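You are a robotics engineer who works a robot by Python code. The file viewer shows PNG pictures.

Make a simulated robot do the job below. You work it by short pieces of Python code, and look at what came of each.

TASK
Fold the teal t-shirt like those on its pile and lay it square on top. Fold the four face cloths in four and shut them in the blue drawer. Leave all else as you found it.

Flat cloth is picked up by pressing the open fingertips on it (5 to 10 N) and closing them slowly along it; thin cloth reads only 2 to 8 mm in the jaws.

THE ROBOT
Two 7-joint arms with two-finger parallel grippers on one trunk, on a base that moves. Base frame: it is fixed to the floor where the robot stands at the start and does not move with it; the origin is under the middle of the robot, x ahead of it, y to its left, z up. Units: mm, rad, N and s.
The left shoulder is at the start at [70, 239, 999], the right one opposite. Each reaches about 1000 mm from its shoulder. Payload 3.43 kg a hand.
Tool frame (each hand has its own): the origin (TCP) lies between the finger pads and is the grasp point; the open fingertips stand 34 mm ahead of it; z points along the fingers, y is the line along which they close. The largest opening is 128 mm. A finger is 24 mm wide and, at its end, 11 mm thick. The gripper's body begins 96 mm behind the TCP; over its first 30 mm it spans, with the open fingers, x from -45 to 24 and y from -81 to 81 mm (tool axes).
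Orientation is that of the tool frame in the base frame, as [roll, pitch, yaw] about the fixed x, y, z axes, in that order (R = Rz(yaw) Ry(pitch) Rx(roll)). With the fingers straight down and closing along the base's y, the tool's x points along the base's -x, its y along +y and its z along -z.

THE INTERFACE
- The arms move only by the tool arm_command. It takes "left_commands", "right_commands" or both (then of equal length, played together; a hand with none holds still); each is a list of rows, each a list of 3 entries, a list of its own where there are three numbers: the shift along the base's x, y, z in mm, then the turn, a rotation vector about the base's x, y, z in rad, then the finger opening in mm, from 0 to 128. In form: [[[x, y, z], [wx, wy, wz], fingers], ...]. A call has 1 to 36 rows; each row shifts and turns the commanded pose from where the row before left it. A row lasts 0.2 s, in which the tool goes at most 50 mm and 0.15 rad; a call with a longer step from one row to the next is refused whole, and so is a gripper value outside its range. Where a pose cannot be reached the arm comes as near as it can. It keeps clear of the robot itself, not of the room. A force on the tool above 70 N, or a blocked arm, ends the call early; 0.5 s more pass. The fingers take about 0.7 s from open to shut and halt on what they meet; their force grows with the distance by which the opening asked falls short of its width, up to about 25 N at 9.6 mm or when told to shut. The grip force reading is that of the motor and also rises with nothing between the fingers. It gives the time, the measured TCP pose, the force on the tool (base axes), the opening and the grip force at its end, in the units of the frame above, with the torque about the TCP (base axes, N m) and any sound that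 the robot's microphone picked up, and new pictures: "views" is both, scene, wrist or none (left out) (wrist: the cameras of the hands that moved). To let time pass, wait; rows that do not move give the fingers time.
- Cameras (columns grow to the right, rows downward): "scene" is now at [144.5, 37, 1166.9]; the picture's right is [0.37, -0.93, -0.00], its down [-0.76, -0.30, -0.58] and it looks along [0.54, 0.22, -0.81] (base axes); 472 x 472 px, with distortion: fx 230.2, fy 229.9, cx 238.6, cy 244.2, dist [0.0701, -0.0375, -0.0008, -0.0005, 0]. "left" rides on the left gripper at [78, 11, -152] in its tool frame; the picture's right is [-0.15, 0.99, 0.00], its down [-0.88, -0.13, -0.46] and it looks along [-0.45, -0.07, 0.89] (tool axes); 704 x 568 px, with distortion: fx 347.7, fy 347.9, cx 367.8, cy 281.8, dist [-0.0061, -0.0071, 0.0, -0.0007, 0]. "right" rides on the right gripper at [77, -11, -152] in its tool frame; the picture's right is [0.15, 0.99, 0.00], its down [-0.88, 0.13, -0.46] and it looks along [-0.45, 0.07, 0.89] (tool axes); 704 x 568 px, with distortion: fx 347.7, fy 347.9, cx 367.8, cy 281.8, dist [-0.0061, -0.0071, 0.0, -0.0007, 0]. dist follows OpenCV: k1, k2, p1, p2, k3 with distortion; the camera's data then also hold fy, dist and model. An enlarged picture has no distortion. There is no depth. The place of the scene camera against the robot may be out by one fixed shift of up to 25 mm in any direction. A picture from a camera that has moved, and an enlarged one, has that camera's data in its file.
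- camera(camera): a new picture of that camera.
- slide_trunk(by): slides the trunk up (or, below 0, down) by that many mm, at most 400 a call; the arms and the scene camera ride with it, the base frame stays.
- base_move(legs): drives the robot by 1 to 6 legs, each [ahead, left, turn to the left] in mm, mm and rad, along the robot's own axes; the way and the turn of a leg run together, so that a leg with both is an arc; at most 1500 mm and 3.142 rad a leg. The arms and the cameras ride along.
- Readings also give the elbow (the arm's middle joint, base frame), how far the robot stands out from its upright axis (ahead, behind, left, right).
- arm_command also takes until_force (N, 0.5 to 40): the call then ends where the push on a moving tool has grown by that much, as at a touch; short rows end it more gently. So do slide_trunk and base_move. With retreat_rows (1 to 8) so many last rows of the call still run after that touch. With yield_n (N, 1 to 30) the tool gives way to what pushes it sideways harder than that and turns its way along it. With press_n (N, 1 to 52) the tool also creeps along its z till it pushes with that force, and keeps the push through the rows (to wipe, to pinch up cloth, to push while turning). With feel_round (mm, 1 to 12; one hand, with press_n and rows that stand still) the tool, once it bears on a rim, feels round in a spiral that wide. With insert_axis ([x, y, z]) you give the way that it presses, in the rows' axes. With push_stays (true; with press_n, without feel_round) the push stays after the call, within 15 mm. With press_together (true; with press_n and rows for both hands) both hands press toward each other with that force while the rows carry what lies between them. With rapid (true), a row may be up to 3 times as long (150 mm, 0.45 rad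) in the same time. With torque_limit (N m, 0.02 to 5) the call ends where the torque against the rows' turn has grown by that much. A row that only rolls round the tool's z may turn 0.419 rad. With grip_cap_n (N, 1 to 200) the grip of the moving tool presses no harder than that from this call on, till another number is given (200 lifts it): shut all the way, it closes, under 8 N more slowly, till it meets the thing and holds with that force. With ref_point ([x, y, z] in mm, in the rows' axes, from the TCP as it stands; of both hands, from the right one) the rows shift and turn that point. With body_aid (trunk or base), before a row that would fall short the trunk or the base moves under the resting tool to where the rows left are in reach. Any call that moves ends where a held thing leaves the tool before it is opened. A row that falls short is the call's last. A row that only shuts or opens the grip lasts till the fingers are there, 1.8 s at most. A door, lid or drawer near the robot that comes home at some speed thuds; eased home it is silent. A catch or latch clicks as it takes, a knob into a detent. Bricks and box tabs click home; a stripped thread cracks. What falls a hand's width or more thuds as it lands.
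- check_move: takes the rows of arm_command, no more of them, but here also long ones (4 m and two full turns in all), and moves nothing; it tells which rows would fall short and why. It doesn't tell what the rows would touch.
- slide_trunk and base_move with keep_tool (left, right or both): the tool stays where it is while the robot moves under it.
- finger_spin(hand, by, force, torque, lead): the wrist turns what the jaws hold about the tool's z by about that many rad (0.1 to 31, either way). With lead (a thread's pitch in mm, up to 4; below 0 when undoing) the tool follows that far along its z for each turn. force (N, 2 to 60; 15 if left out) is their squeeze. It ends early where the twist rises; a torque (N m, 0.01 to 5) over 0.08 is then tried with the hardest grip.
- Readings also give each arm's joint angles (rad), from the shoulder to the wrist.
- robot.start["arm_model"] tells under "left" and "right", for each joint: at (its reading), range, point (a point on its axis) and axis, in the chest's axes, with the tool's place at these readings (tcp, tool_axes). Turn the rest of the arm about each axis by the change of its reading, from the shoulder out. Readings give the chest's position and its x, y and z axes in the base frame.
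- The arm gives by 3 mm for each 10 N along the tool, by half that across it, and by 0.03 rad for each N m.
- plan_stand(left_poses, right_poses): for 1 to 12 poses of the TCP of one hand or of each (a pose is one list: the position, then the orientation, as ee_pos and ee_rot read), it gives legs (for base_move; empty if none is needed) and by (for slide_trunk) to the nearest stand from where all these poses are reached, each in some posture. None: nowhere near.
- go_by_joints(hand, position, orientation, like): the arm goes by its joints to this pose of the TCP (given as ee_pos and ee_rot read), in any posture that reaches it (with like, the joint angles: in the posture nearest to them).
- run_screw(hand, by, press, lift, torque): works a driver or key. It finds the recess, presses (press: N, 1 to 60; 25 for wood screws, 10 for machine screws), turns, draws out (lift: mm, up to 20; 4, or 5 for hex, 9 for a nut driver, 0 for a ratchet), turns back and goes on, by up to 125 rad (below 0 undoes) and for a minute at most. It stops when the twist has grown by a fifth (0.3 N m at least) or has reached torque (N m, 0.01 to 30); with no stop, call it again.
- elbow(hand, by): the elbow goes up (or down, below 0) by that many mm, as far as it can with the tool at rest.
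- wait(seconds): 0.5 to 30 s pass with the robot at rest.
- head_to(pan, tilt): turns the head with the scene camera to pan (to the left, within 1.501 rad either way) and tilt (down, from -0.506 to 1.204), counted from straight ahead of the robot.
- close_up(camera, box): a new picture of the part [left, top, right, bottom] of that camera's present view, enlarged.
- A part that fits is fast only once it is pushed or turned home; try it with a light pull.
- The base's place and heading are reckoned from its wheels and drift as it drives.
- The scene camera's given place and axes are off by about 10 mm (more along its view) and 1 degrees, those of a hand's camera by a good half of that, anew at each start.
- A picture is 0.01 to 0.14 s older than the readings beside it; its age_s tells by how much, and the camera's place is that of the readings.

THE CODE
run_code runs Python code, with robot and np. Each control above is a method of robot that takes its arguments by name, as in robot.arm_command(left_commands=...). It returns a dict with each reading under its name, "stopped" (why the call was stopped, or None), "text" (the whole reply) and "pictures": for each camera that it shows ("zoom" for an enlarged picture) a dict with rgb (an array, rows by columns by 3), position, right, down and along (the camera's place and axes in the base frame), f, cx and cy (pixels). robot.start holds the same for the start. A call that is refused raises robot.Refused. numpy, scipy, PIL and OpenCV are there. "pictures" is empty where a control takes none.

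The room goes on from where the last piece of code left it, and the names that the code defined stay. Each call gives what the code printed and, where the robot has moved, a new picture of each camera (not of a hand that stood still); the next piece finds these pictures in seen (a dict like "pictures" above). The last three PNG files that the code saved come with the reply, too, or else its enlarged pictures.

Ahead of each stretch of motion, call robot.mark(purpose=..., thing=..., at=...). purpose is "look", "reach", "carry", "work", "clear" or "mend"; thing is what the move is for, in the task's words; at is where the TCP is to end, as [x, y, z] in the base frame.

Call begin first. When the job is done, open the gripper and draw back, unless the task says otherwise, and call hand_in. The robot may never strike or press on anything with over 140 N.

Request:
begin()

```text
The code runs in /workdir/runs/start0.
clock: 0.0
left_ee_pos: [495.4, 354.9, 860.7]
left_ee_rot: [-3.14, -0.002, -3.142]
left_contact_force: [0.0, 0.0, 0.0]
left_moment: [0.0, 0.0, 0.0]
left_opening: 128.1
left_grasp_force: 0.0
left_joint angles: [1.799, 1.126, -1.566, 2.089, 1.761, -1.703, 0.977]
left_elbow: [278.0, 612.0, 1048.0]
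right_ee_pos: [707.3, -145.6, 874.5]
right_ee_rot: [-3.142, 0.0, -3.14]
right_contact_force: [0.0, 0.0, 0.0]
right_moment: [0.0, 0.0, 0.0]
right_opening: 128.1
right_grasp_force: 0.1
right_joint angles: [1.728, 0.424, -1.529, 1.307, 1.679, -1.707, 0.892]
right_elbow: [469.0, -386.0, 1064.0]
trunk travel left (down, up): [-479.0, 461.0]
robot x, y, heading: [2.0, 1.7, -0.001]
stands out: [760.0, 300.0, 690.0, 460.0]
chest position: [4.2, 1.0, 998.9]
chest axes: [[1.0, 0.0, -0.0042], [0.0, 1.0, -0.001], [0.0042, 0.001, 1.0]]
head pan, tilt: [0.38, 0.946]
at 0 s; pictures: scene, right, left
```

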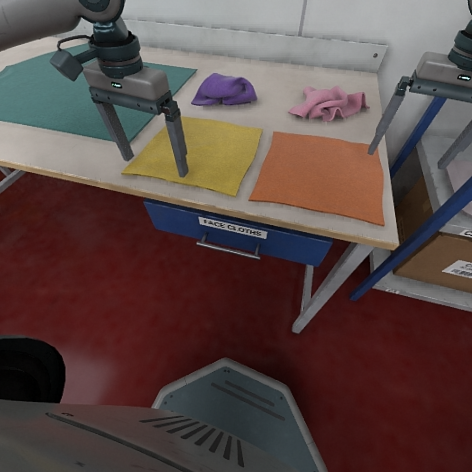

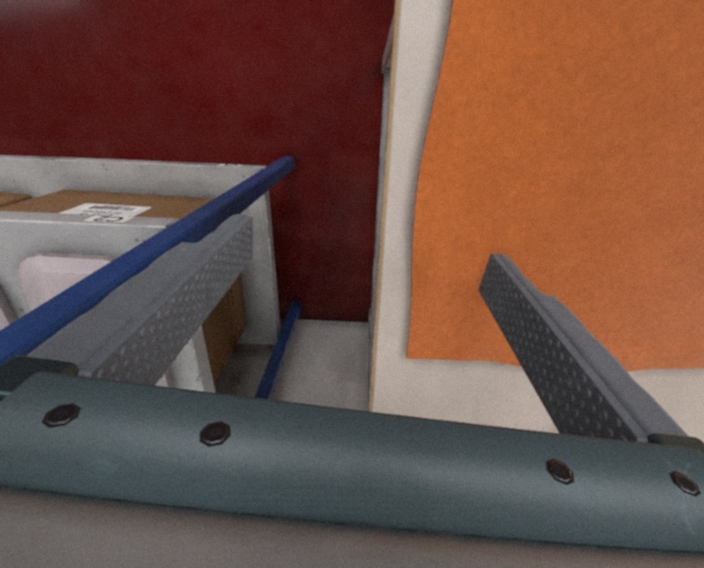

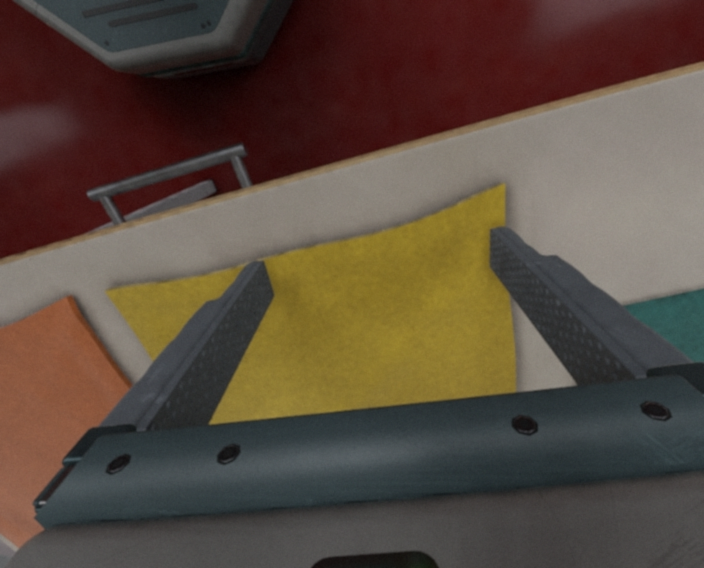

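```python
import json
for k,v in robot.start.items():
    if k not in ('pictures','text'): print(k, v)
for k,p in robot.start['pictures'].items():
    print(k, {a:b for a,b in p.items() if a!='rgb'})
import os; print(os.getcwd(), os.listdir('.'))
print([m for m in dir(robot) if not m.startswith('_')])
r=robot.close_up(camera='scene', box=[0,0,236,236])
r=robot.close_up(camera='scene', box=[180,50,420,290])
```

```text
stopped None
clock 0.0
left_ee_pos [495.4, 354.9, 860.7]
left_ee_rot [-3.14, -0.002, -3.142]
left_contact_force [0.0, 0.0, 0.0]
left_moment [0.0, 0.0, 0.0]
left_opening 128.1
left_grasp_force 0.0
left_joint angles [1.799, 1.126, -1.566, 2.089, 1.761, -1.703, 0.977]
left_elbow [278.0, 612.0, 1048.0]
right_ee_pos [707.3, -145.6, 874.5]
right_ee_rot [-3.142, 0.0, -3.14]
right_contact_force [0.0, 0.0, 0.0]
right_moment [0.0, 0.0, 0.0]
right_opening 128.1
right_grasp_force 0.1
right_joint angles [1.728, 0.424, -1.529, 1.307, 1.679, -1.707, 0.892]
right_elbow [469.0, -386.0, 1064.0]
trunk travel left (down, up) [-479.0, 461.0]
robot x, y, heading [2.0, 1.7, -0.001]
stands out [760.0, 300.0, 690.0, 460.0]
chest position [4.2, 1.0, 998.9]
chest axes [[1.0, 0.0, -0.0042], [0.0, 1.0, -0.001], [0.0042, 0.001, 1.0]]
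head pan, tilt [0.38, 0.946]
arm_model {'left': {'at': [1.79961, 1.12539, -1.56486, 2.08933, 1.76034, -1.70379, 0.97756], 'range': [[-1.15192, 2.96706], [-0.40143, 2.56563], [-2.56563, 2.56563], [0.03491, 2.51327], [-2.86234, 2.86234], [-2.00713, 2.00713], [-3.00197, 3.00197]], 'point': [[65.8, 162.3, 0.8], [65.8, 238.4, 0.9], [119.6, 354.4, 13.8], [274.0, 610.9, 50.9], [359.7, 541.0, 71.8], [486.4, 353.0, 102.9], [486.8, 353.0, 47.9]], 'axis': [[0.0, -1.0, -0.001], [-0.2309, -0.001, 0.973], [-0.4192, -0.9023, -0.1004], [0.2362, -0.0016, -0.9717], [-0.5536, 0.8216, -0.1359], [-0.8288, -0.5595, -0.0067], [-0.0075, -0.0009, 1.0]], 'slides': [False, False, False, False, False, False, False], 'tcp': [488.1, 353.2, -133.1], 'tool_axes': [[-1.0, -0.0006, -0.0075], [-0.0006, 1.0, 0.0009], [0.0075, 0.0009, -1.0]]}, 'right': {'at': [1.72718, 0.42359, -1.52961, 1.30638, 1.67936, -1.70623, 0.89151], 'range': [[-1.15192, 2.96706], [-0.40143, 2.56563], [-2.56563, 2.56563], [0.03491, 2.51327], [-2.86234, 2.86234], [-2.00713, 2.00713], [-3.00197, 3.00197]], 'point': [[65.8, -164.3, 0.5], [65.8, -240.4, 0.4], [181.4, -293.3, 19.1], [464.3, -386.8, 66.2], [556.0, -324.4, 85.1], [698.0, -147.8, 117.5], [698.4, -147.7, 62.5]], 'axis': [[0.0, -1.0, -0.001], [0.16, 0.001, -0.9871], [0.8999, -0.4111, 0.1455], [-0.1765, -0.0385, 0.9835], [0.62, 0.7717, 0.1415], [0.7791, -0.6269, 0.0052], [0.0081, 0.0017, -1.0]], 'slides': [False, False, False, False, False, False, False], 'tcp': [699.9, -147.4, -118.5], 'tool_axes': [[-1.0, -0.0017, -0.0081], [-0.0017, 1.0, 0.0017], [0.0081, 0.0017, -1.0]]}}
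scene {'position': array([ 144.5,   37. , 1166.9]), 'right': array([ 3.711e-01, -9.286e-01, -6.000e-04]), 'down': array([-0.7552, -0.3014, -0.5821]), 'along': array([ 0.5403,  0.2165, -0.8131]), 'f': 230.2, 'cx': 238.6, 'cy': 244.2, 'fy': 229.9, 'dist': array([ 0.0701, -0.0375, -0.0008, -0.0005,  0.    ]), 'model': 'radial', 'age_s': 0.022}
right {'position': array([ 630.2, -157.7, 1026.2]), 'right': array([-0.1468,  0.9892, -0.0013]), 'down': array([0.8801, 0.1311, 0.4564]), 'along': array([ 0.4516,  0.0658, -0.8898]), 'f': 347.7, 'cx': 367.8, 'cy': 281.8, 'fy': 347.9, 'dist': array([-0.0061, -0.0071,  0.    , -0.0007,  0.    ]), 'model': 'radial', 'age_s': 0.04}
left {'position': array([ 418. ,  366.8, 1012.1]), 'right': array([ 0.1471,  0.9891, -0.0019]), 'down': array([ 0.8803, -0.1301,  0.4563]), 'along': array([ 0.4511, -0.0688, -0.8898]), 'f': 347.7, 'cx': 367.8, 'cy': 281.8, 'fy': 347.9, 'dist': array([-0.0061, -0.0071,  0.    , -0.0007,  0.    ]), 'model': 'radial', 'age_s': 0.037}
/workdir/runs/start0 ['now.json', '.link', '.new', '.mark', '.shown', 'printed.txt', 'pics']
['Refused', 'start']
at 0 s; pictures: 002_zoom.png, 003_zoom.png
```

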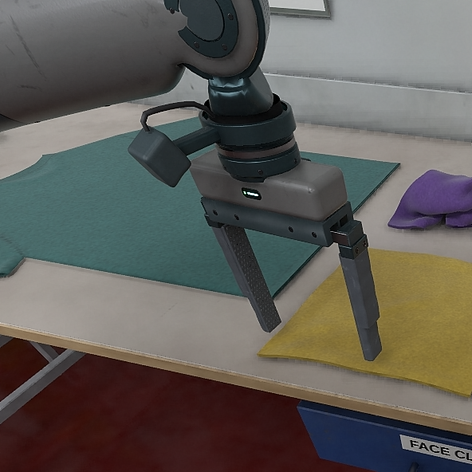

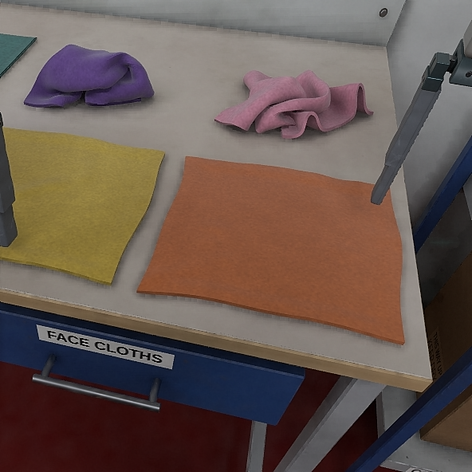

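```python
import cv2
from PIL import Image
from scipy.spatial.transform import Rotation as Rot
def ray(p,u,v):
    K=np.array([[p['f'],0,p['cx']],[0,p.get('fy',p['f']),p['cy']],[0,0,1.]])
    d=np.array(p.get('dist',np.zeros(5)),float) if p.get('dist') is not None else np.zeros(5)
    xy=cv2.undistortPoints(np.array([[[u,v]]],float),K,d)[0,0]
    w=xy[0]*np.array(p['right'])+xy[1]*np.array(p['down'])+np.array(p['along'])
    return np.array(p['position'],float),w/np.linalg.norm(w)
def onz(p,u,v,z):
    o,w=ray(p,u,v); return o+w*(z-o[2])/w[2]
def proj(p,P):
    P=np.atleast_2d(np.array(P,float))-np.array(p['position'])
    c=np.stack([P@p['right'],P@p['down'],P@p['along']],1)
    x=c[:,0]/c[:,2];y=c[:,1]/c[:,2]
    d=p.get('dist'); d=np.zeros(5) if d is None else np.array(d)
    r2=x*x+y*y; k=1+d[0]*r2+d[1]*r2**2+d[4]*r2**3
    xd=x*k+2*d[2]*x*y+d[3]*(r2+2*x*x); yd=y*k+d[2]*(r2+2*y*y)+2*d[3]*x*y
    out=np.stack([p['f']*xd+p['cx'],p.get('fy',p['f'])*yd+p['cy']],1)
    out[(c[:,2]<=1)|(r2>3.0)]=-1e4
    return out
def tri(obs):
    A=np.zeros((3,3));b=np.zeros(3);rs=[]
    for p,u,v in obs:
        o,w=ray(p,u,v);M=np.eye(3)-np.outer(w,w);A+=M;b+=M@o;rs.append((o,M))
    X=np.linalg.solve(A,b)
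    return X,[round(float(np.linalg.norm(M@(X-o))),1) for o,M in rs]
def ortho(p,z,xr,yr,s=1.0,name=None,grid=50):
    # top view: up=+x, left=+y
    xs=np.arange(xr[1],xr[0],-1/s); ys=np.arange(yr[1],yr[0],-1/s)
    X,Y=np.meshgrid(xs,ys,indexing='ij')
    uv=proj(p,np.stack([X.ravel(),Y.ravel(),np.full(X.size,z)],1)).astype(np.float32)
    im=cv2.remap(np.ascontiguousarray(p['rgb']),uv[:,0].reshape(X.shape),uv[:,1].reshape(X.shape),cv2.INTER_CUBIC)
    raw=im.copy()
    if grid:
        ov=im.copy()
        for x in range(int(np.ceil(xr[0]/grid))*grid,int(xr[1]),grid):
            r=int(round((xr[1]-x)*s)); cv2.line(ov,(0,r),(im.shape[1],r),(255,255,255),1)
        for y in range(int(np.ceil(yr[0]/grid))*grid,int(yr[1]),grid):
            c=int(round((yr[1]-y)*s)); cv2.line(ov,(c,0),(c,im.shape[0]),(255,255,255),1)
        im=cv2.addWeighted(im,0.75,ov,0.25,0)
        for x in range(int(np.ceil(xr[0]/grid))*grid,int(xr[1]),grid):
            r=int(round((xr[1]-x)*s)); cv2.putText(im,str(x),(2,r-2),0,0.38,(255,255,0),1)
        for y in range(int(np.ceil(yr[0]/grid))*grid,int(yr[1]),grid):
            c=int(round((yr[1]-y)*s)); cv2.putText(im,str(y),(c+2,10),0,0.38,(255,255,0),1)
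    if name: Image.fromarray(im).save(name)
    return raw
S0=robot.start['pictures']
print(tri([(S0['scene'],123,172),(S0['left'],505,183)]))
print(tri([(S0['scene'],236,195),(S0['left'],107,291)]))
print(tri([(S0['scene'],249,199),(S0['left'],72,296)]))
print(tri([(S0['scene'],196,243),(S0['left'],244,149)]))
print(tri([(S0['scene'],260,257),(S0['left'],88,195)]))
robot.mark(purpose='look',thing='teal t-shirt and its pile',at=[495,355,861])
r=robot.head_to(pan=1.05,tilt=0.6)
S1=r['pictures']['scene']
print(r['text'])
```

```text
(array([457.6397772 , 432.98844363, 835.8280036 ]), [6.5, 6.5])
(array([498.84958175, 184.90736285, 816.92697341]), [0.2, 0.2])
(array([501.11938452, 155.40129999, 812.86773852]), [0.3, 0.3])
(array([429.72742294, 260.7612961 , 694.53849532]), [8.2, 8.2])
(array([450.37754052,  99.73834174, 688.30018514]), [4.0, 4.0])
clock: 1.4
left_ee_pos: [495.5, 355.5, 860.4]
left_ee_rot: [-3.14, -0.002, -3.142]
left_contact_force: [0.3, 0.1, 0.3]
left_moment: [-0.02, 0.06, 0.01]
left_opening: 128.1
left_grasp_force: 0.1
left_joint angles: [1.799, 1.126, -1.566, 2.087, 1.761, -1.703, 0.976]
left_elbow: [278.0, 612.0, 1048.0]
right_ee_pos: [707.1, -145.7, 874.7]
right_ee_rot: [-3.14, -0.002, -3.14]
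right_contact_force: [0.0, 0.2, 0.1]
right_moment: [-0.03, 0.02, 0.01]
right_opening: 128.1
right_grasp_force: 0.1
right_joint angles: [1.728, 0.422, -1.529, 1.306, 1.679, -1.709, 0.892]
right_elbow: [469.0, -386.0, 1064.0]
trunk travel left (down, up): [-479.0, 461.0]
robot x, y, heading: [2.0, 1.7, -0.001]
stands out: [760.0, 300.0, 690.0, 460.0]
chest position: [4.2, 1.0, 998.9]
chest axes: [[1.0, 0.0, -0.0042], [0.0, 1.0, -0.001], [0.0042, 0.001, 1.0]]
head pan, tilt: [1.052, 0.599]
at 1 s; pictures: scene
```

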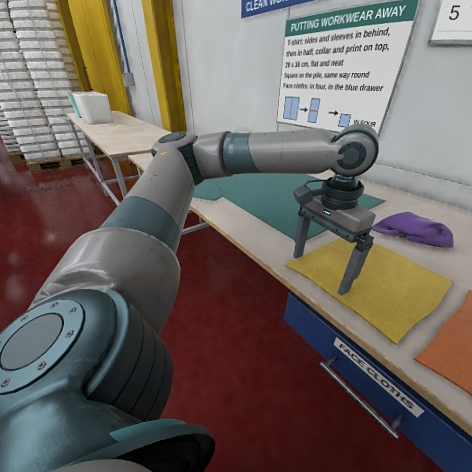

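```python
r=robot.close_up(camera='scene', box=[270,0,420,150])
r=robot.close_up(camera='scene', box=[50,70,230,250])
r=robot.close_up(camera='scene', box=[170,130,400,360])
```

```text
at 1 s; pictures: 006_zoom.png, 007_zoom.png, 008_zoom.png
```

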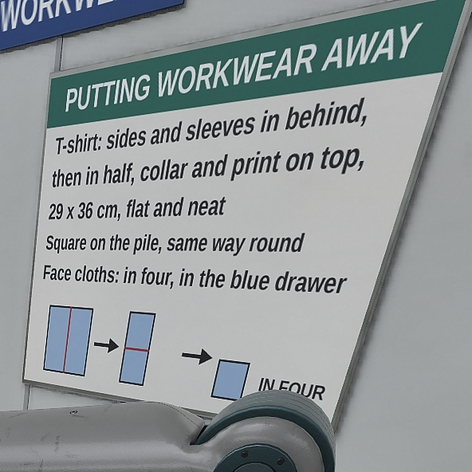

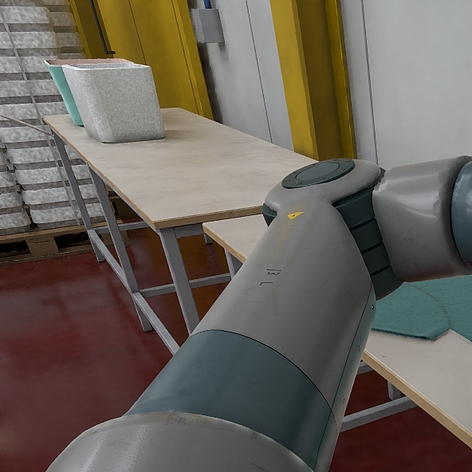

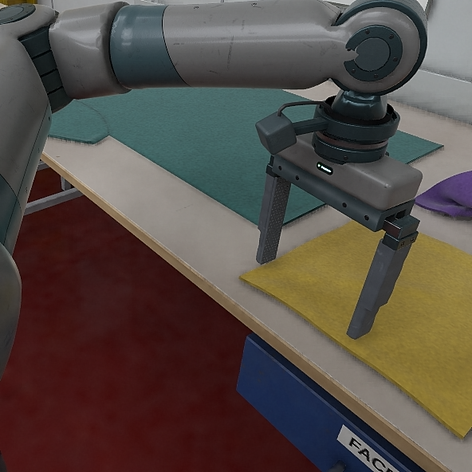

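```python
for z in (790,810,830):
    print(z)
    print(' edge left cam',[onz(S0['left'],u,v,z).round(0) for u,v in [(0,262),(352,163),(703,63)]])
    print(' edge scene',[onz(S0['scene'],u,v,z).round(0) for u,v in [(0,160),(145,191),(398,244)]])
    print(' right edge rcam',[onz(S0['right'],u,v,z).round(0) for u,v in [(400,2),(374,400)]], 'scene',[onz(S0['scene'],u,v,z).round(0) for u,v in [(398,244),(377,75)]])
print(tri([(S0['scene'],381,146),(S0['right'],407,358)]))
ortho(S0['scene'],810,(300,1300),(-300,1300),0.6,'o1.png',100)
ortho(S1,810,(300,1300),(-300,2300),0.45,'o2.png',100)
ortho(S0['left'],810,(300,700),(0,700),1.2,'o3.png',50)
```

```text
790
 edge left cam [array([477.,  94., 790.]), array([448., 352., 790.]), array([424., 553., 790.])]
 edge scene [array([415., 816., 790.]), array([457., 401., 790.]), array([ 511., -154.,  790.])]
 right edge rcam [array([ 579., -148.,  790.]), array([ 871., -117.,  790.])] scene [array([ 511., -154.,  790.]), array([1366.,  -67.,  790.])]
810
 edge left cam [array([472., 119., 810.]), array([446., 353., 810.]), array([423., 536., 810.])]
 edge scene [array([401., 775., 810.]), array([440., 382., 810.]), array([ 492., -144.,  810.])]
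 right edge rcam [array([ 583., -149.,  810.]), array([ 850., -120.,  810.])] scene [array([ 492., -144.,  810.]), array([1302.,  -61.,  810.])]
830
 edge left cam [array([466., 143., 830.]), array([443., 355., 830.]), array([423., 519., 830.])]
 edge scene [array([386., 734., 830.]), array([424., 363., 830.]), array([ 473., -134.,  830.])]
 right edge rcam [array([ 587., -150.,  830.]), array([ 830., -123.,  830.])] scene [array([ 473., -134.,  830.]), array([1237.,  -56.,  830.])]
(array([801.1930979 , -99.13133005, 815.50813729]), [4.1, 4.1])
at 1 s; pictures: o1.png, o2.png, o3.png
```

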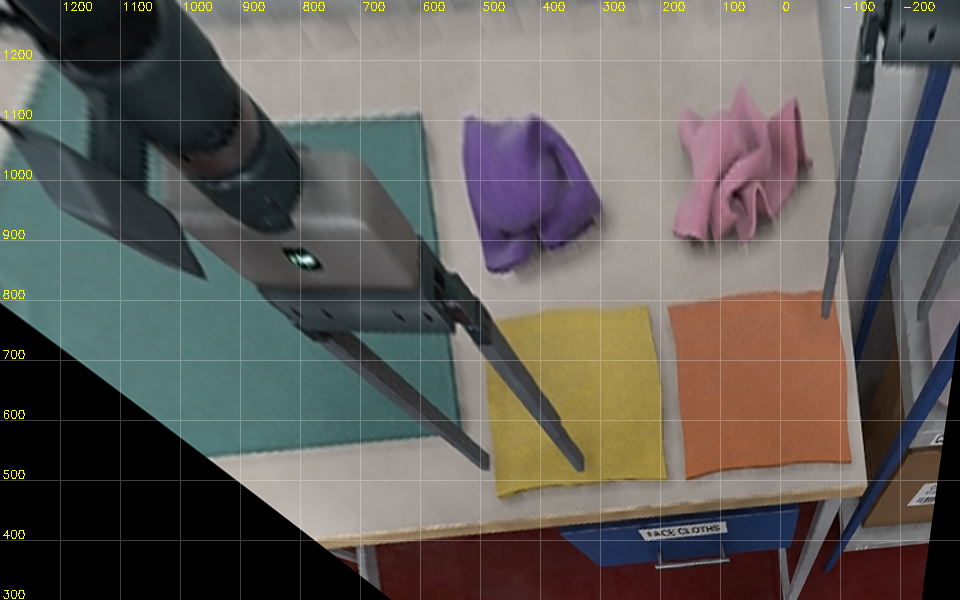

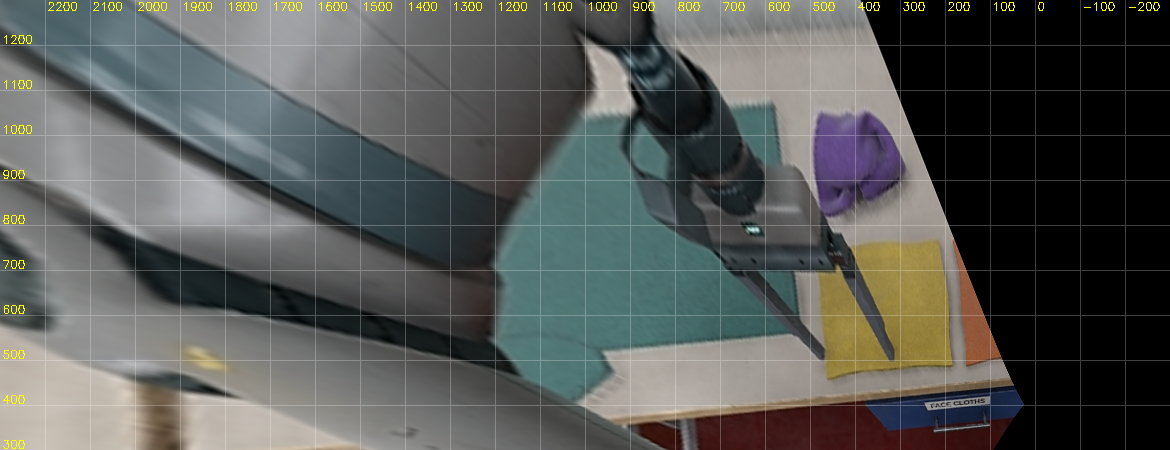

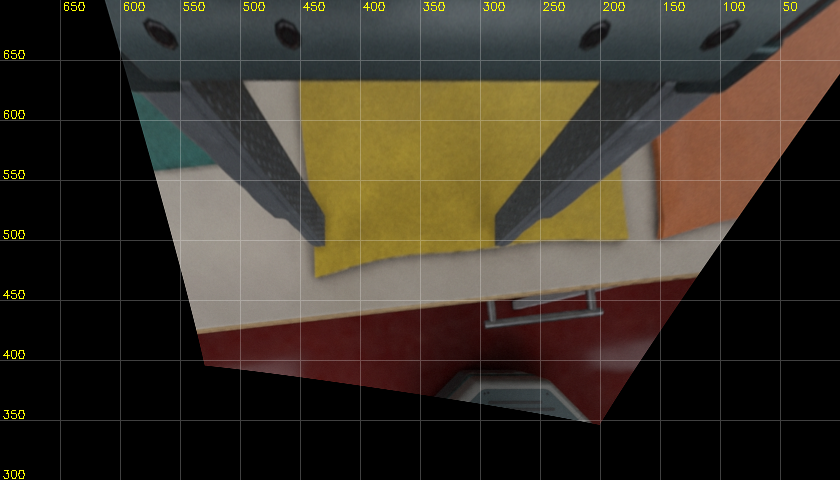

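```python
def brief(r):
    for k in ['stopped','clock','left_ee_pos','left_ee_rot','left_contact_force','left_opening','left_grasp_force','right_ee_pos','right_ee_rot','right_contact_force','right_opening','right_grasp_force','robot x, y, heading','chest position']:
        if k in r: print(k,r[k],end=' | ')
    print()
robot.mark(purpose='reach',thing='teal t-shirt',at=[360,1270,1160])
r=robot.slide_trunk(by=300); brief(r)
S2=robot.camera(camera='scene')['pictures']['scene']
L2=robot.camera(camera='left')['pictures']['left']
R2=robot.camera(camera='right')['pictures']['right']
```

```text
stopped None | clock 5.5 | left_ee_pos [495.5, 355.5, 1160.1] | left_ee_rot [-3.14, -0.002, -3.142] | left_contact_force [-0.2, -0.7, 0.2] | left_opening 128.1 | left_grasp_force 0.1 | right_ee_pos [707.8, -145.6, 1173.7] | right_ee_rot [-3.14, -0.002, -3.14] | right_contact_force [-0.4, -0.1, 0.2] | right_opening 128.1 | right_grasp_force 0.0 | robot x, y, heading [2.0, 1.7, -0.001] | chest position [5.6, 1.4, 1298.7] |
at 5 s; pictures: scene, right, left
```

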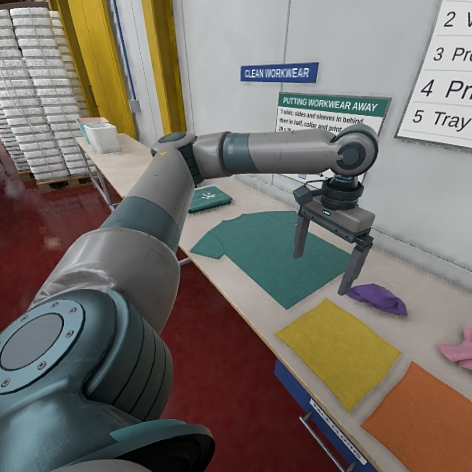

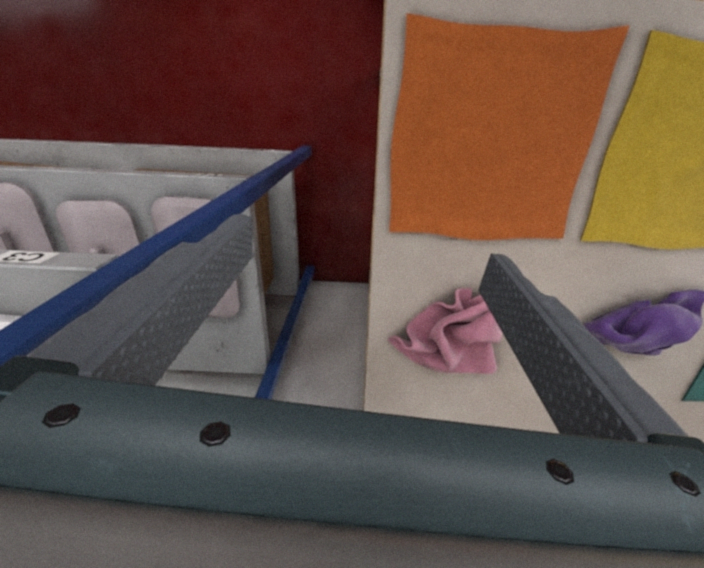

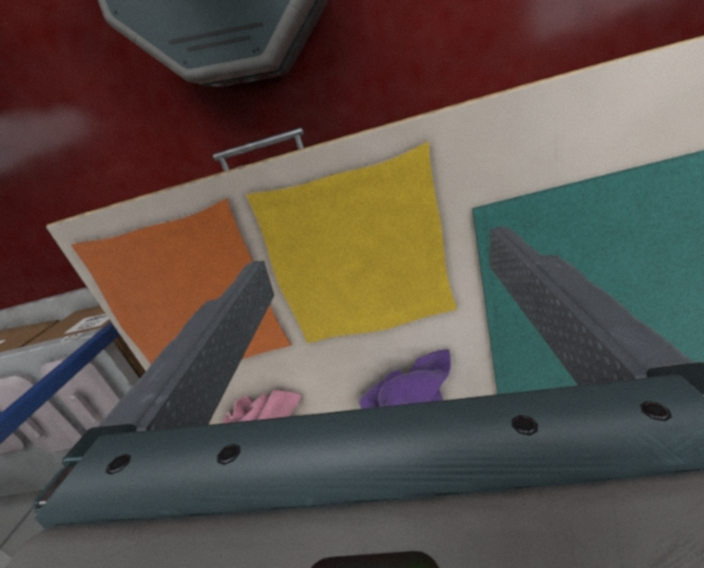

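```python
print(tri([(L2,430,144),(S0['left'],505,183)]))
print(tri([(L2,246,194),(S0['left'],107,291)]))
print(tri([(L2,228,199),(S0['left'],72,296),(R2,627,27)]))
print(tri([(L2,246,194),(S0['left'],107,291),(R2,651,31)]))
print(tri([(L2,72,244),(R2,408,14)]))
print(tri([(R2,390,232),(S0['right'],407,358)]))
print(tri([(L2,302,131),(S0['left'],244,149)]), tri([(L2,214,157),(S0['left'],88,195)]))
ortho(S2,805,(200,1400),(-200,2300),0.5,'o1.png',100)
ortho(L2,805,(300,1100),(-200,1000),0.8,'o2.png',100)
r=robot.close_up(camera='scene', box=[170,165,260,255])
Image.fromarray(r['pictures']['zoom']['rgb']).save('o3.png')
```

```text
(array([479.51842427, 448.22118622, 777.35518729]), [2.4, 2.4])
(array([505.84937189, 173.00013524, 803.69643258]), [1.5, 1.5])
(array([503.64880492, 146.46992591, 806.81679562]), [6.0, 2.0, 6.5])
(array([501.74614266, 176.03872423, 809.93294477]), [4.3, 1.7, 5.0])
(array([ 534.12837776, -122.00000072,  807.20650244]), [7.5, 7.5])
(array([ 801.08283375, -100.0810244 ,  810.69415432]), [1.4, 1.4])
(array([439.4195641 , 250.49322863, 678.51963515]), [2.0, 2.0]) (array([456.73229129,  91.42977121, 681.91082937]), [2.3, 2.3])
at 5 s; pictures: o1.png, o2.png, o3.png
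```

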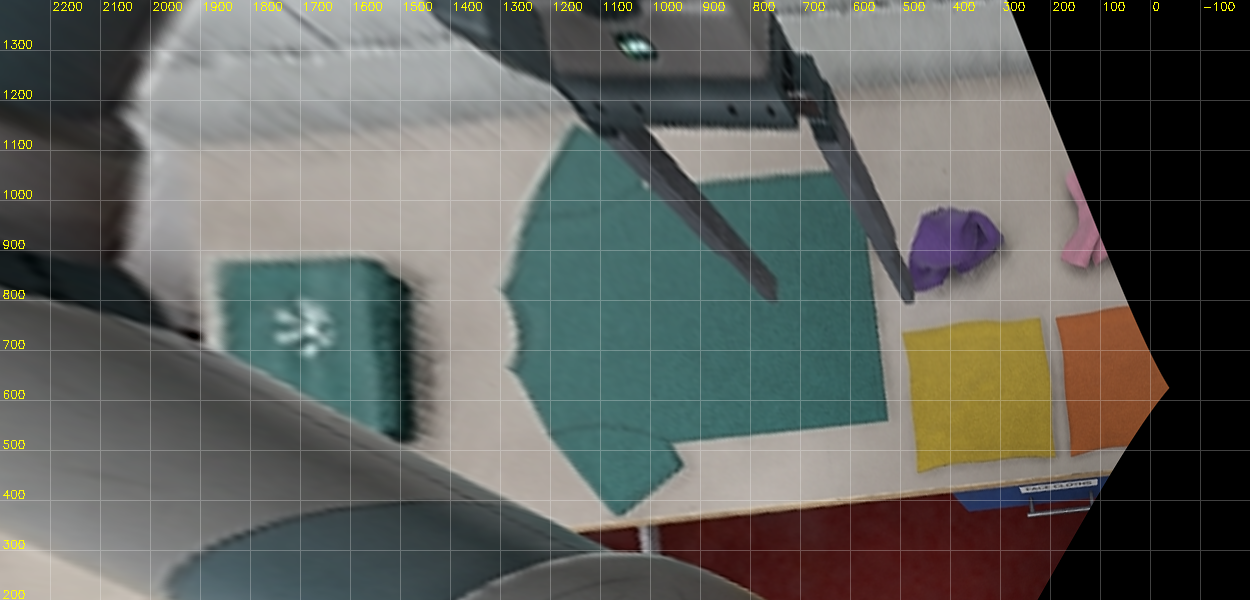

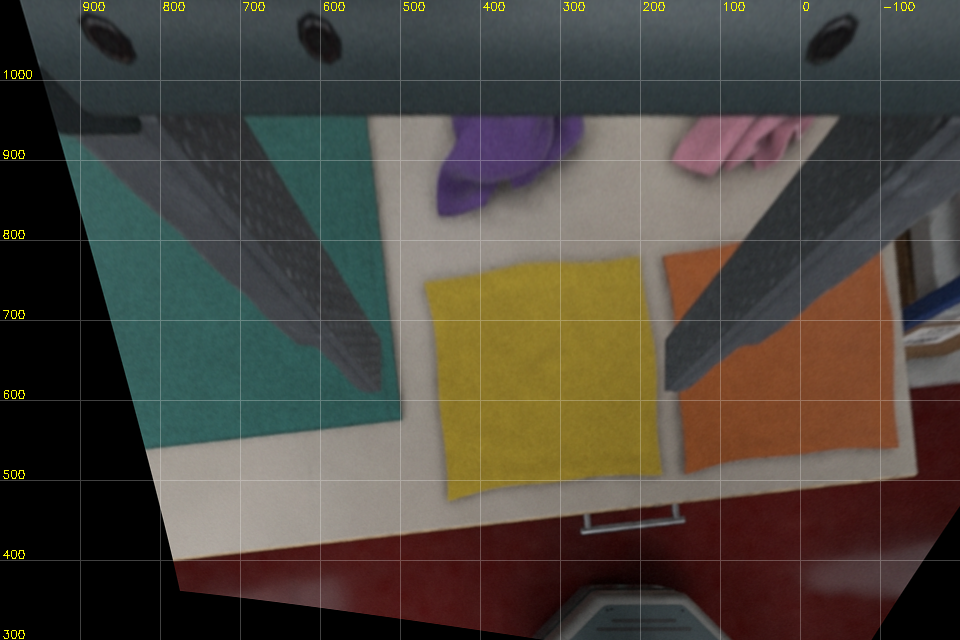

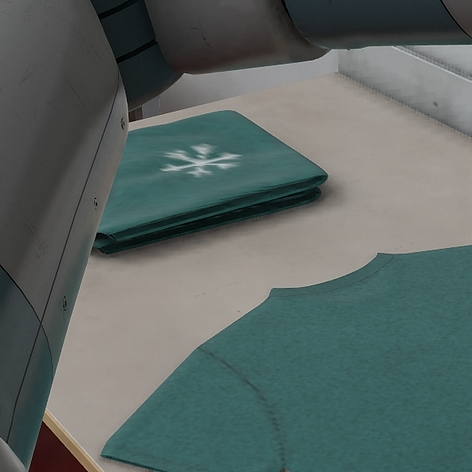

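```python
import time
print('right leg foot',onz(S0['scene'],297,332,0),onz(S0['scene'],304,315,0))
for z in (0,200,300,400):
    print(z,'base nose scene',onz(S0['scene'],226,358,z).round(),'L2',onz(L2,190,83,z).round(),onz(L2,283,72,z).round())
print(tri([(S0['scene'],226,358),(L2,190,80)]))
r=robot.close_up(camera='scene', box=[130,180,330,380])
r=robot.close_up(camera='left', box=[80,0,380,200])
```

```text
right leg foot [ 537.87320452 -110.05340719    0.        ] [ 632.51541821 -123.94714078    0.        ]
0 base nose scene [306. 164.   0.] L2 [ 268. -206.    0.] [284. 105.   0.]
200 base nose scene [278. 142. 200.] L2 [ 291. -119.  200.] [305. 145. 200.]
300 base nose scene [264. 131. 300.] L2 [302. -75. 300.] [315. 165. 300.]
400 base nose scene [250. 120. 400.] L2 [314. -31. 400.] [325. 185. 400.]
(array([278.27755544,  76.38769716, 580.54465802]), [58.0, 58.0])
at 5 s; pictures: 015_zoom.png, 016_zoom.png
```

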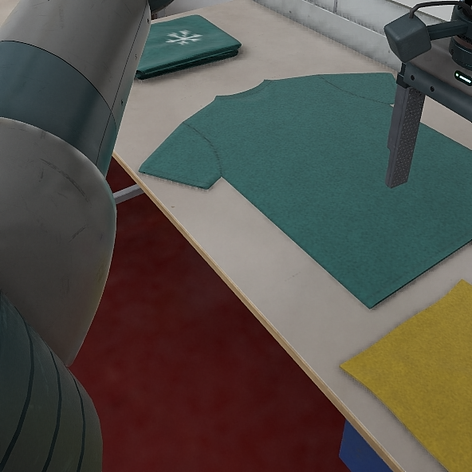

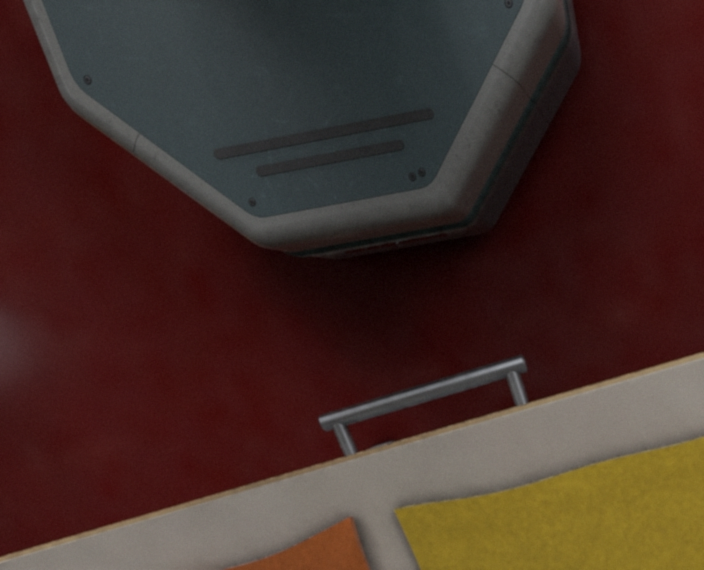

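```python
robot.mark(purpose='reach',thing='teal t-shirt',at=[410,1120,1160])
r=robot.base_move(legs=[[-6,710,0.114]]); brief(r)
r=robot.head_to(pan=0.1,tilt=0.9); 
S3=r['pictures']['scene']
L3=robot.camera(camera='left')['pictures']['left']
R3=robot.camera(camera='right')['pictures']['right']
print(r['text'])
```

```text
stopped None | clock 10.0 | left_ee_pos [385.4, 1154.6, 1160.3] | left_ee_rot [-3.138, -0.002, -3.002] | left_contact_force [-0.7, -0.3, 0.5] | left_opening 128.1 | left_grasp_force 0.0 | right_ee_pos [664.2, 687.9, 1174.6] | right_ee_rot [-3.14, -0.002, -3.002] | right_contact_force [-0.4, 0.2, 0.3] | right_opening 128.1 | right_grasp_force 0.1 | robot x, y, heading [-54.0, 731.3, 0.136] | chest position [-51.5, 736.6, 1298.8] | 
clock: 11.7
left_ee_pos: [385.6, 1153.6, 1160.5]
left_ee_rot: [-3.14, -0.002, -3.004]
left_contact_force: [-0.6, -0.2, 0.6]
left_moment: [0.02, -0.11, 0.0]
left_opening: 128.1
left_grasp_force: 0.1
left_joint angles: [1.799, 1.127, -1.564, 2.091, 1.763, -1.703, 0.979]
left_elbow: [134.0, 1378.0, 1348.0]
right_ee_pos: [664.4, 686.8, 1174.5]
right_ee_rot: [-3.14, -0.002, -3.002]
right_contact_force: [0.0, 0.4, -0.1]
right_moment: [-0.09, -0.01, -0.02]
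right_opening: 128.1
right_grasp_force: 0.0
right_joint angles: [1.73, 0.424, -1.531, 1.309, 1.681, -1.707, 0.894]
right_elbow: [461.0, 416.0, 1364.0]
trunk travel left (down, up): [-779.0, 161.0]
robot x, y, heading: [-54.0, 731.2, 0.136]
stands out: [760.0, 300.0, 690.0, 460.0]
chest position: [-51.3, 735.8, 1298.8]
chest axes: [[0.9905, 0.1375, -0.0043], [-0.1375, 0.9905, -0.001], [0.0041, 0.0016, 1.0]]
head pan, tilt: [0.099, 0.899]
at 12 s; pictures: scene, right, left
```

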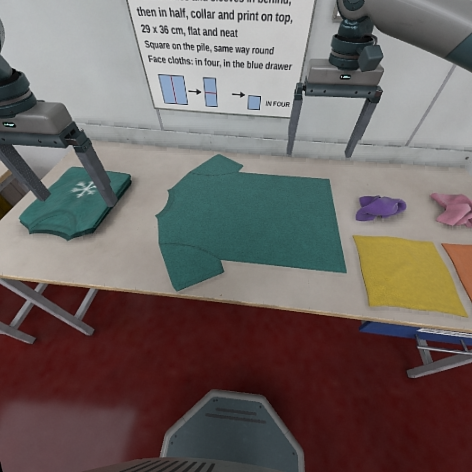

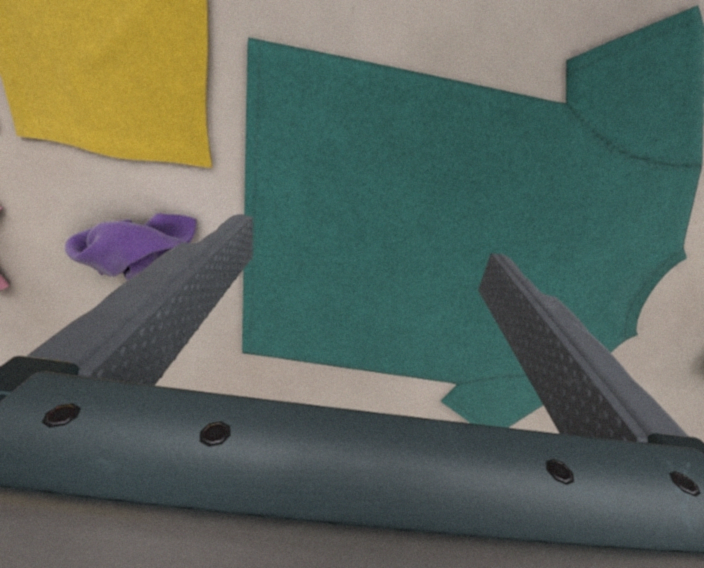

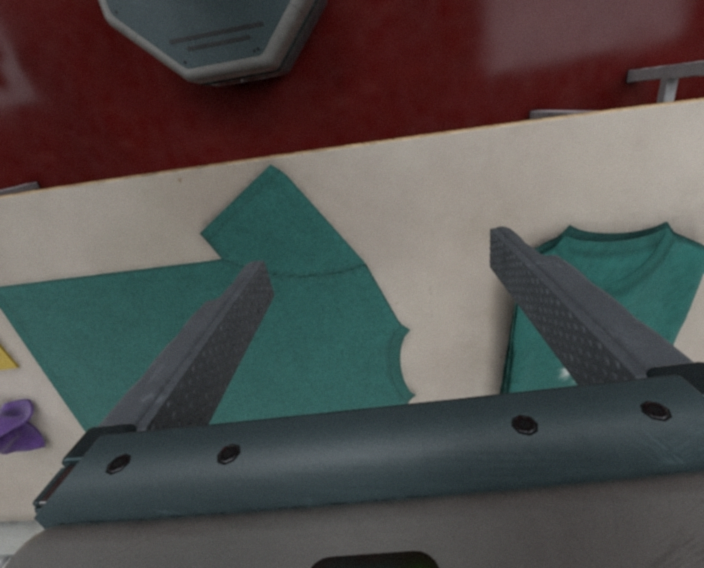

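```python
Zp=robot.close_up(camera='scene', box=[5,135,145,275])['pictures']['zoom']
Zs=robot.close_up(camera='scene', box=[140,110,360,330])['pictures']['zoom']
print({a:b for a,b in Zp.items() if a!='rgb'})
Image.fromarray(cv2.resize(Zp['rgb'],None,fx=2,fy=2,interpolation=cv2.INTER_CUBIC)).save('o1.png')
Image.fromarray(cv2.resize(Zs['rgb'],None,fx=2,fy=2,interpolation=cv2.INTER_CUBIC)).save('o2.png')
print('tip',tri([(L3,272,165),(R3,697,6)]), tri([(L3,272,165),(R3,697,6),(S3,177,292)]))
print('cuff',tri([(L3,201,234),(R3,567,60)]))
print('pit',tri([(L3,221,261),(R3,566,103)]))
print('neck n',tri([(L3,410,329),(R3,686,257)]))
print('neck f',tri([(L3,414,398),(R3,637,334)]))
```

```text
{'position': array([  96.6,  766.5, 1471.2]), 'right': array([ 2.347e-01, -9.721e-01,  6.000e-04]), 'down': array([-0.7638, -0.1848, -0.6184]), 'along': array([ 0.6013,  0.1447, -0.7858]), 'f': 791.1, 'cx': 781.7, 'cy': 367.2, 'age_s': 0.031}
tip (array([ 376.35738998, 1017.01049112,  810.69049549]), [5.8, 5.8]) (array([ 374.2166678 , 1021.63125134,  811.91573742]), [6.9, 7.9, 8.2])
cuff (array([475.2245374 , 894.51193654, 809.24479647]), [6.6, 6.6])
pit (array([519.08128404, 917.61028371, 811.72481849]), [6.4, 6.4])
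neck n (array([ 655.34910768, 1222.60081554,  809.76470709]), [1.9, 1.9])
neck f (array([ 808.83439278, 1235.69496145,  815.5560648 ]), [4.5, 4.5])
at 12 s; pictures: o1.png, o2.png
```

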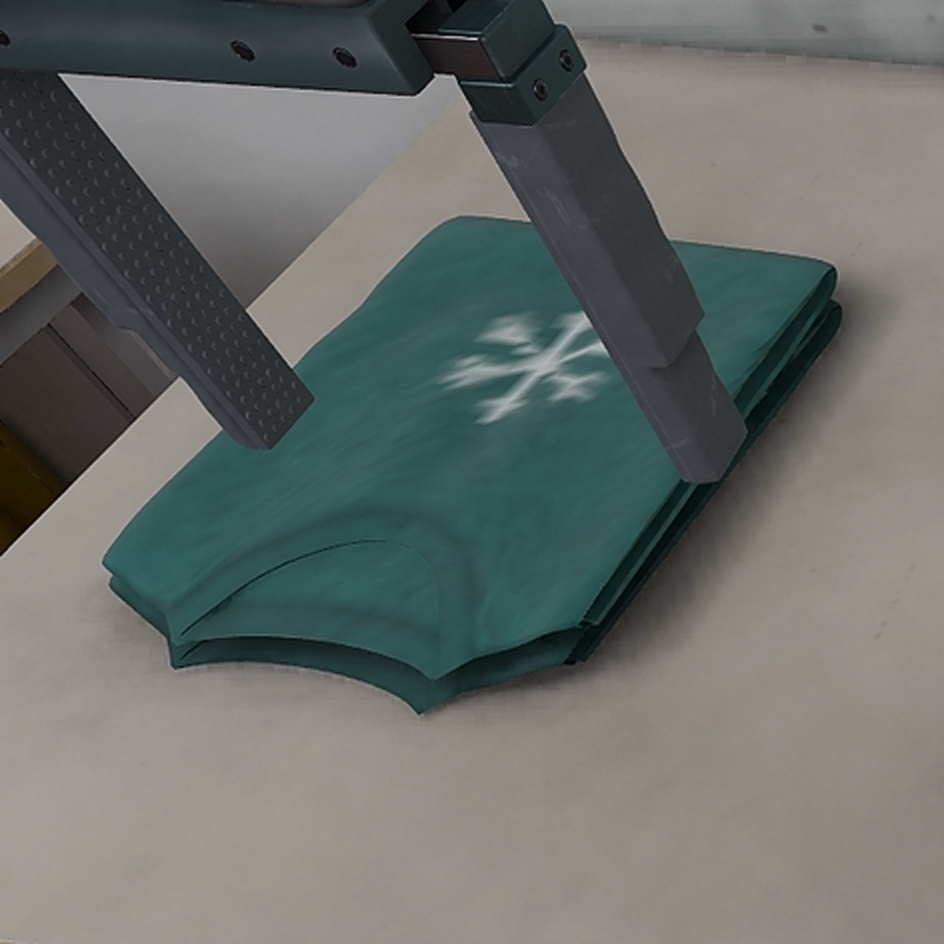

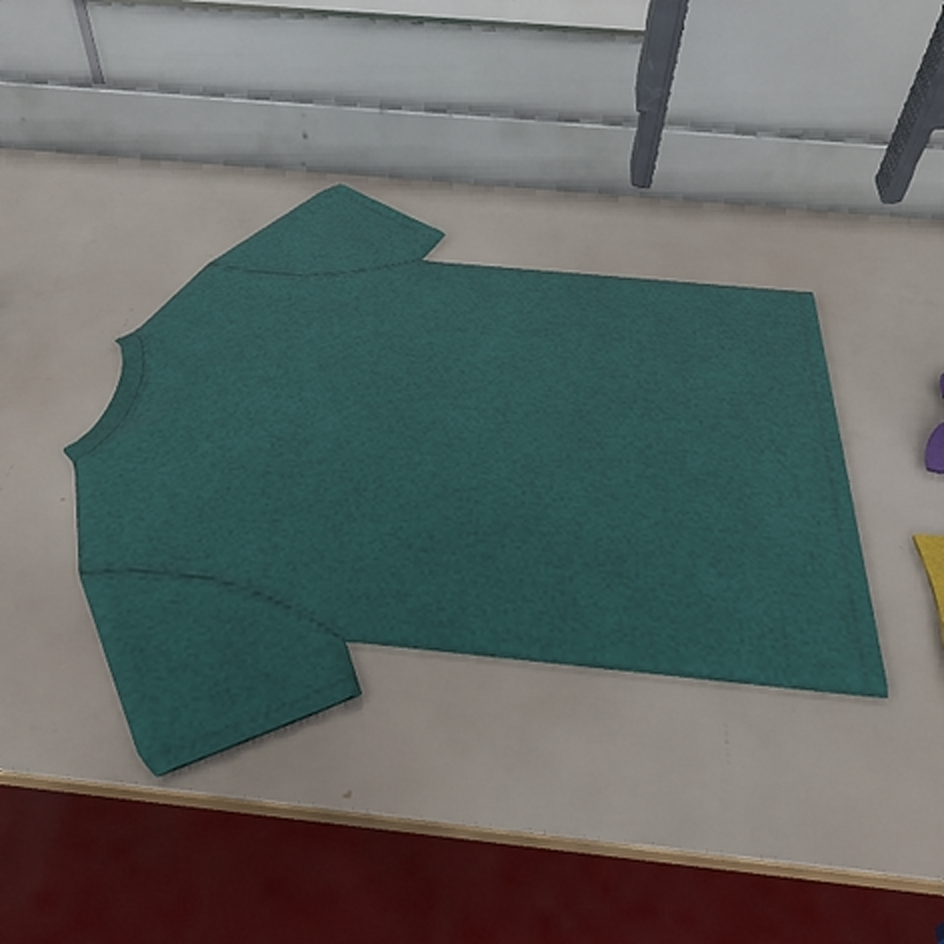

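```python
def toolR(rpy): return Rot.from_euler('xyz',rpy).as_matrix()
def tips(r,h):
    R=toolR(r[h+'_ee_rot']);p=np.array(r[h+'_ee_pos']);o=r[h+'_opening']/2
    loc=[(x,s*(o+t),34) for s in(-1,1) for t in (0,11) for x in (12,-12)]
    return np.array([p+R@np.array(l) for l in loc]),loc
def crop(p,u,v,w=30,k=8,pts=None):
    M=np.array([[k,0,-(u-w)*k],[0,k,-(v-w)*k]],float)
    im=cv2.warpAffine(p['rgb'],M,(2*w*k,2*w*k),flags=cv2.INTER_CUBIC)
    im=np.clip(im.astype(float)*1.5,0,255).astype(np.uint8)
    for t in range(-w,w+1):
        if (u+t)%10==0: cv2.line(im,((t+w)*k,0),((t+w)*k,6),(255,255,0),1); cv2.putText(im,str(u+t),((t+w)*k-10,18),0,0.35,(255,255,0),1)
        if (v+t)%10==0: cv2.line(im,(0,(t+w)*k),(6,(t+w)*k),(255,255,0),1); cv2.putText(im,str(v+t),(8,(t+w)*k+4),0,0.35,(255,255,0),1)
    if pts is not None:
        for a,b in pts:
            cv2.circle(im,(int(round((a-u+w)*k)),int(round((b-v+w)*k))),3,(255,0,0),-1)
    return im
rB=r
tl,loc=tips(rB,'left');tr,_=tips(rB,'right')
print(loc)
print(proj(L3,tl).round(1),proj(R3,tr).round(1))
a=np.hstack([crop(L3,260,275,pts=proj(L3,tl)),crop(L3,500,245,pts=proj(L3,tl))])
b=np.hstack([crop(R3,245,235,pts=proj(R3,tr)),crop(R3,495,272,pts=proj(R3,tr))])
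Image.fromarray(np.vstack([a,b])).save('o1.png')
pl=proj(S3,tl);pr=proj(S3,tr);print(pl.round(1),pr.round(1))
a=np.hstack([crop(S3,44,195,15,16,pts=pl),crop(S3,111,201,15,16,pts=pl)])
b=np.hstack([crop(S3,290,150,15,16,pts=pr),crop(S3,348,152,15,16,pts=pr)])
Image.fromarray(np.vstack([a,b])).save('o2.png')
```

```text
[(12, -64.05, 34), (-12, -64.05, 34), (12, -75.05, 34), (-12, -75.05, 34), (12, 64.05, 34), (-12, 64.05, 34), (12, 75.05, 34), (-12, 75.05, 34)]
[[254.4 251.7]
 [266.  288.2]
 [236.  254.3]
 [248.5 290.5]
 [479.7 220.1]
 [479.8 259.8]
 [499.9 217.3]
 [498.9 257.2]] [[257.6 219.8]
 [257.6 259.5]
 [237.4 217. ]
 [238.4 257. ]
 [482.8 251.4]
 [471.2 287.8]
 [501.2 254. ]
 [488.7 290.1]]
[[120.8 213.2]
 [125.4 205.5]
 [126.  213.6]
 [130.5 205.8]
 [ 60.5 208.6]
 [ 66.9 201. ]
 [ 55.4 208.2]
 [ 61.9 200.6]] [[349.4 163. ]
 [347.6 157.6]
 [354.1 163.2]
 [352.2 157.8]
 [296.5 160.8]
 [296.  155.6]
 [292.1 160.6]
 [291.7 155.4]]
at 12 s; pictures: o1.png, o2.png
```

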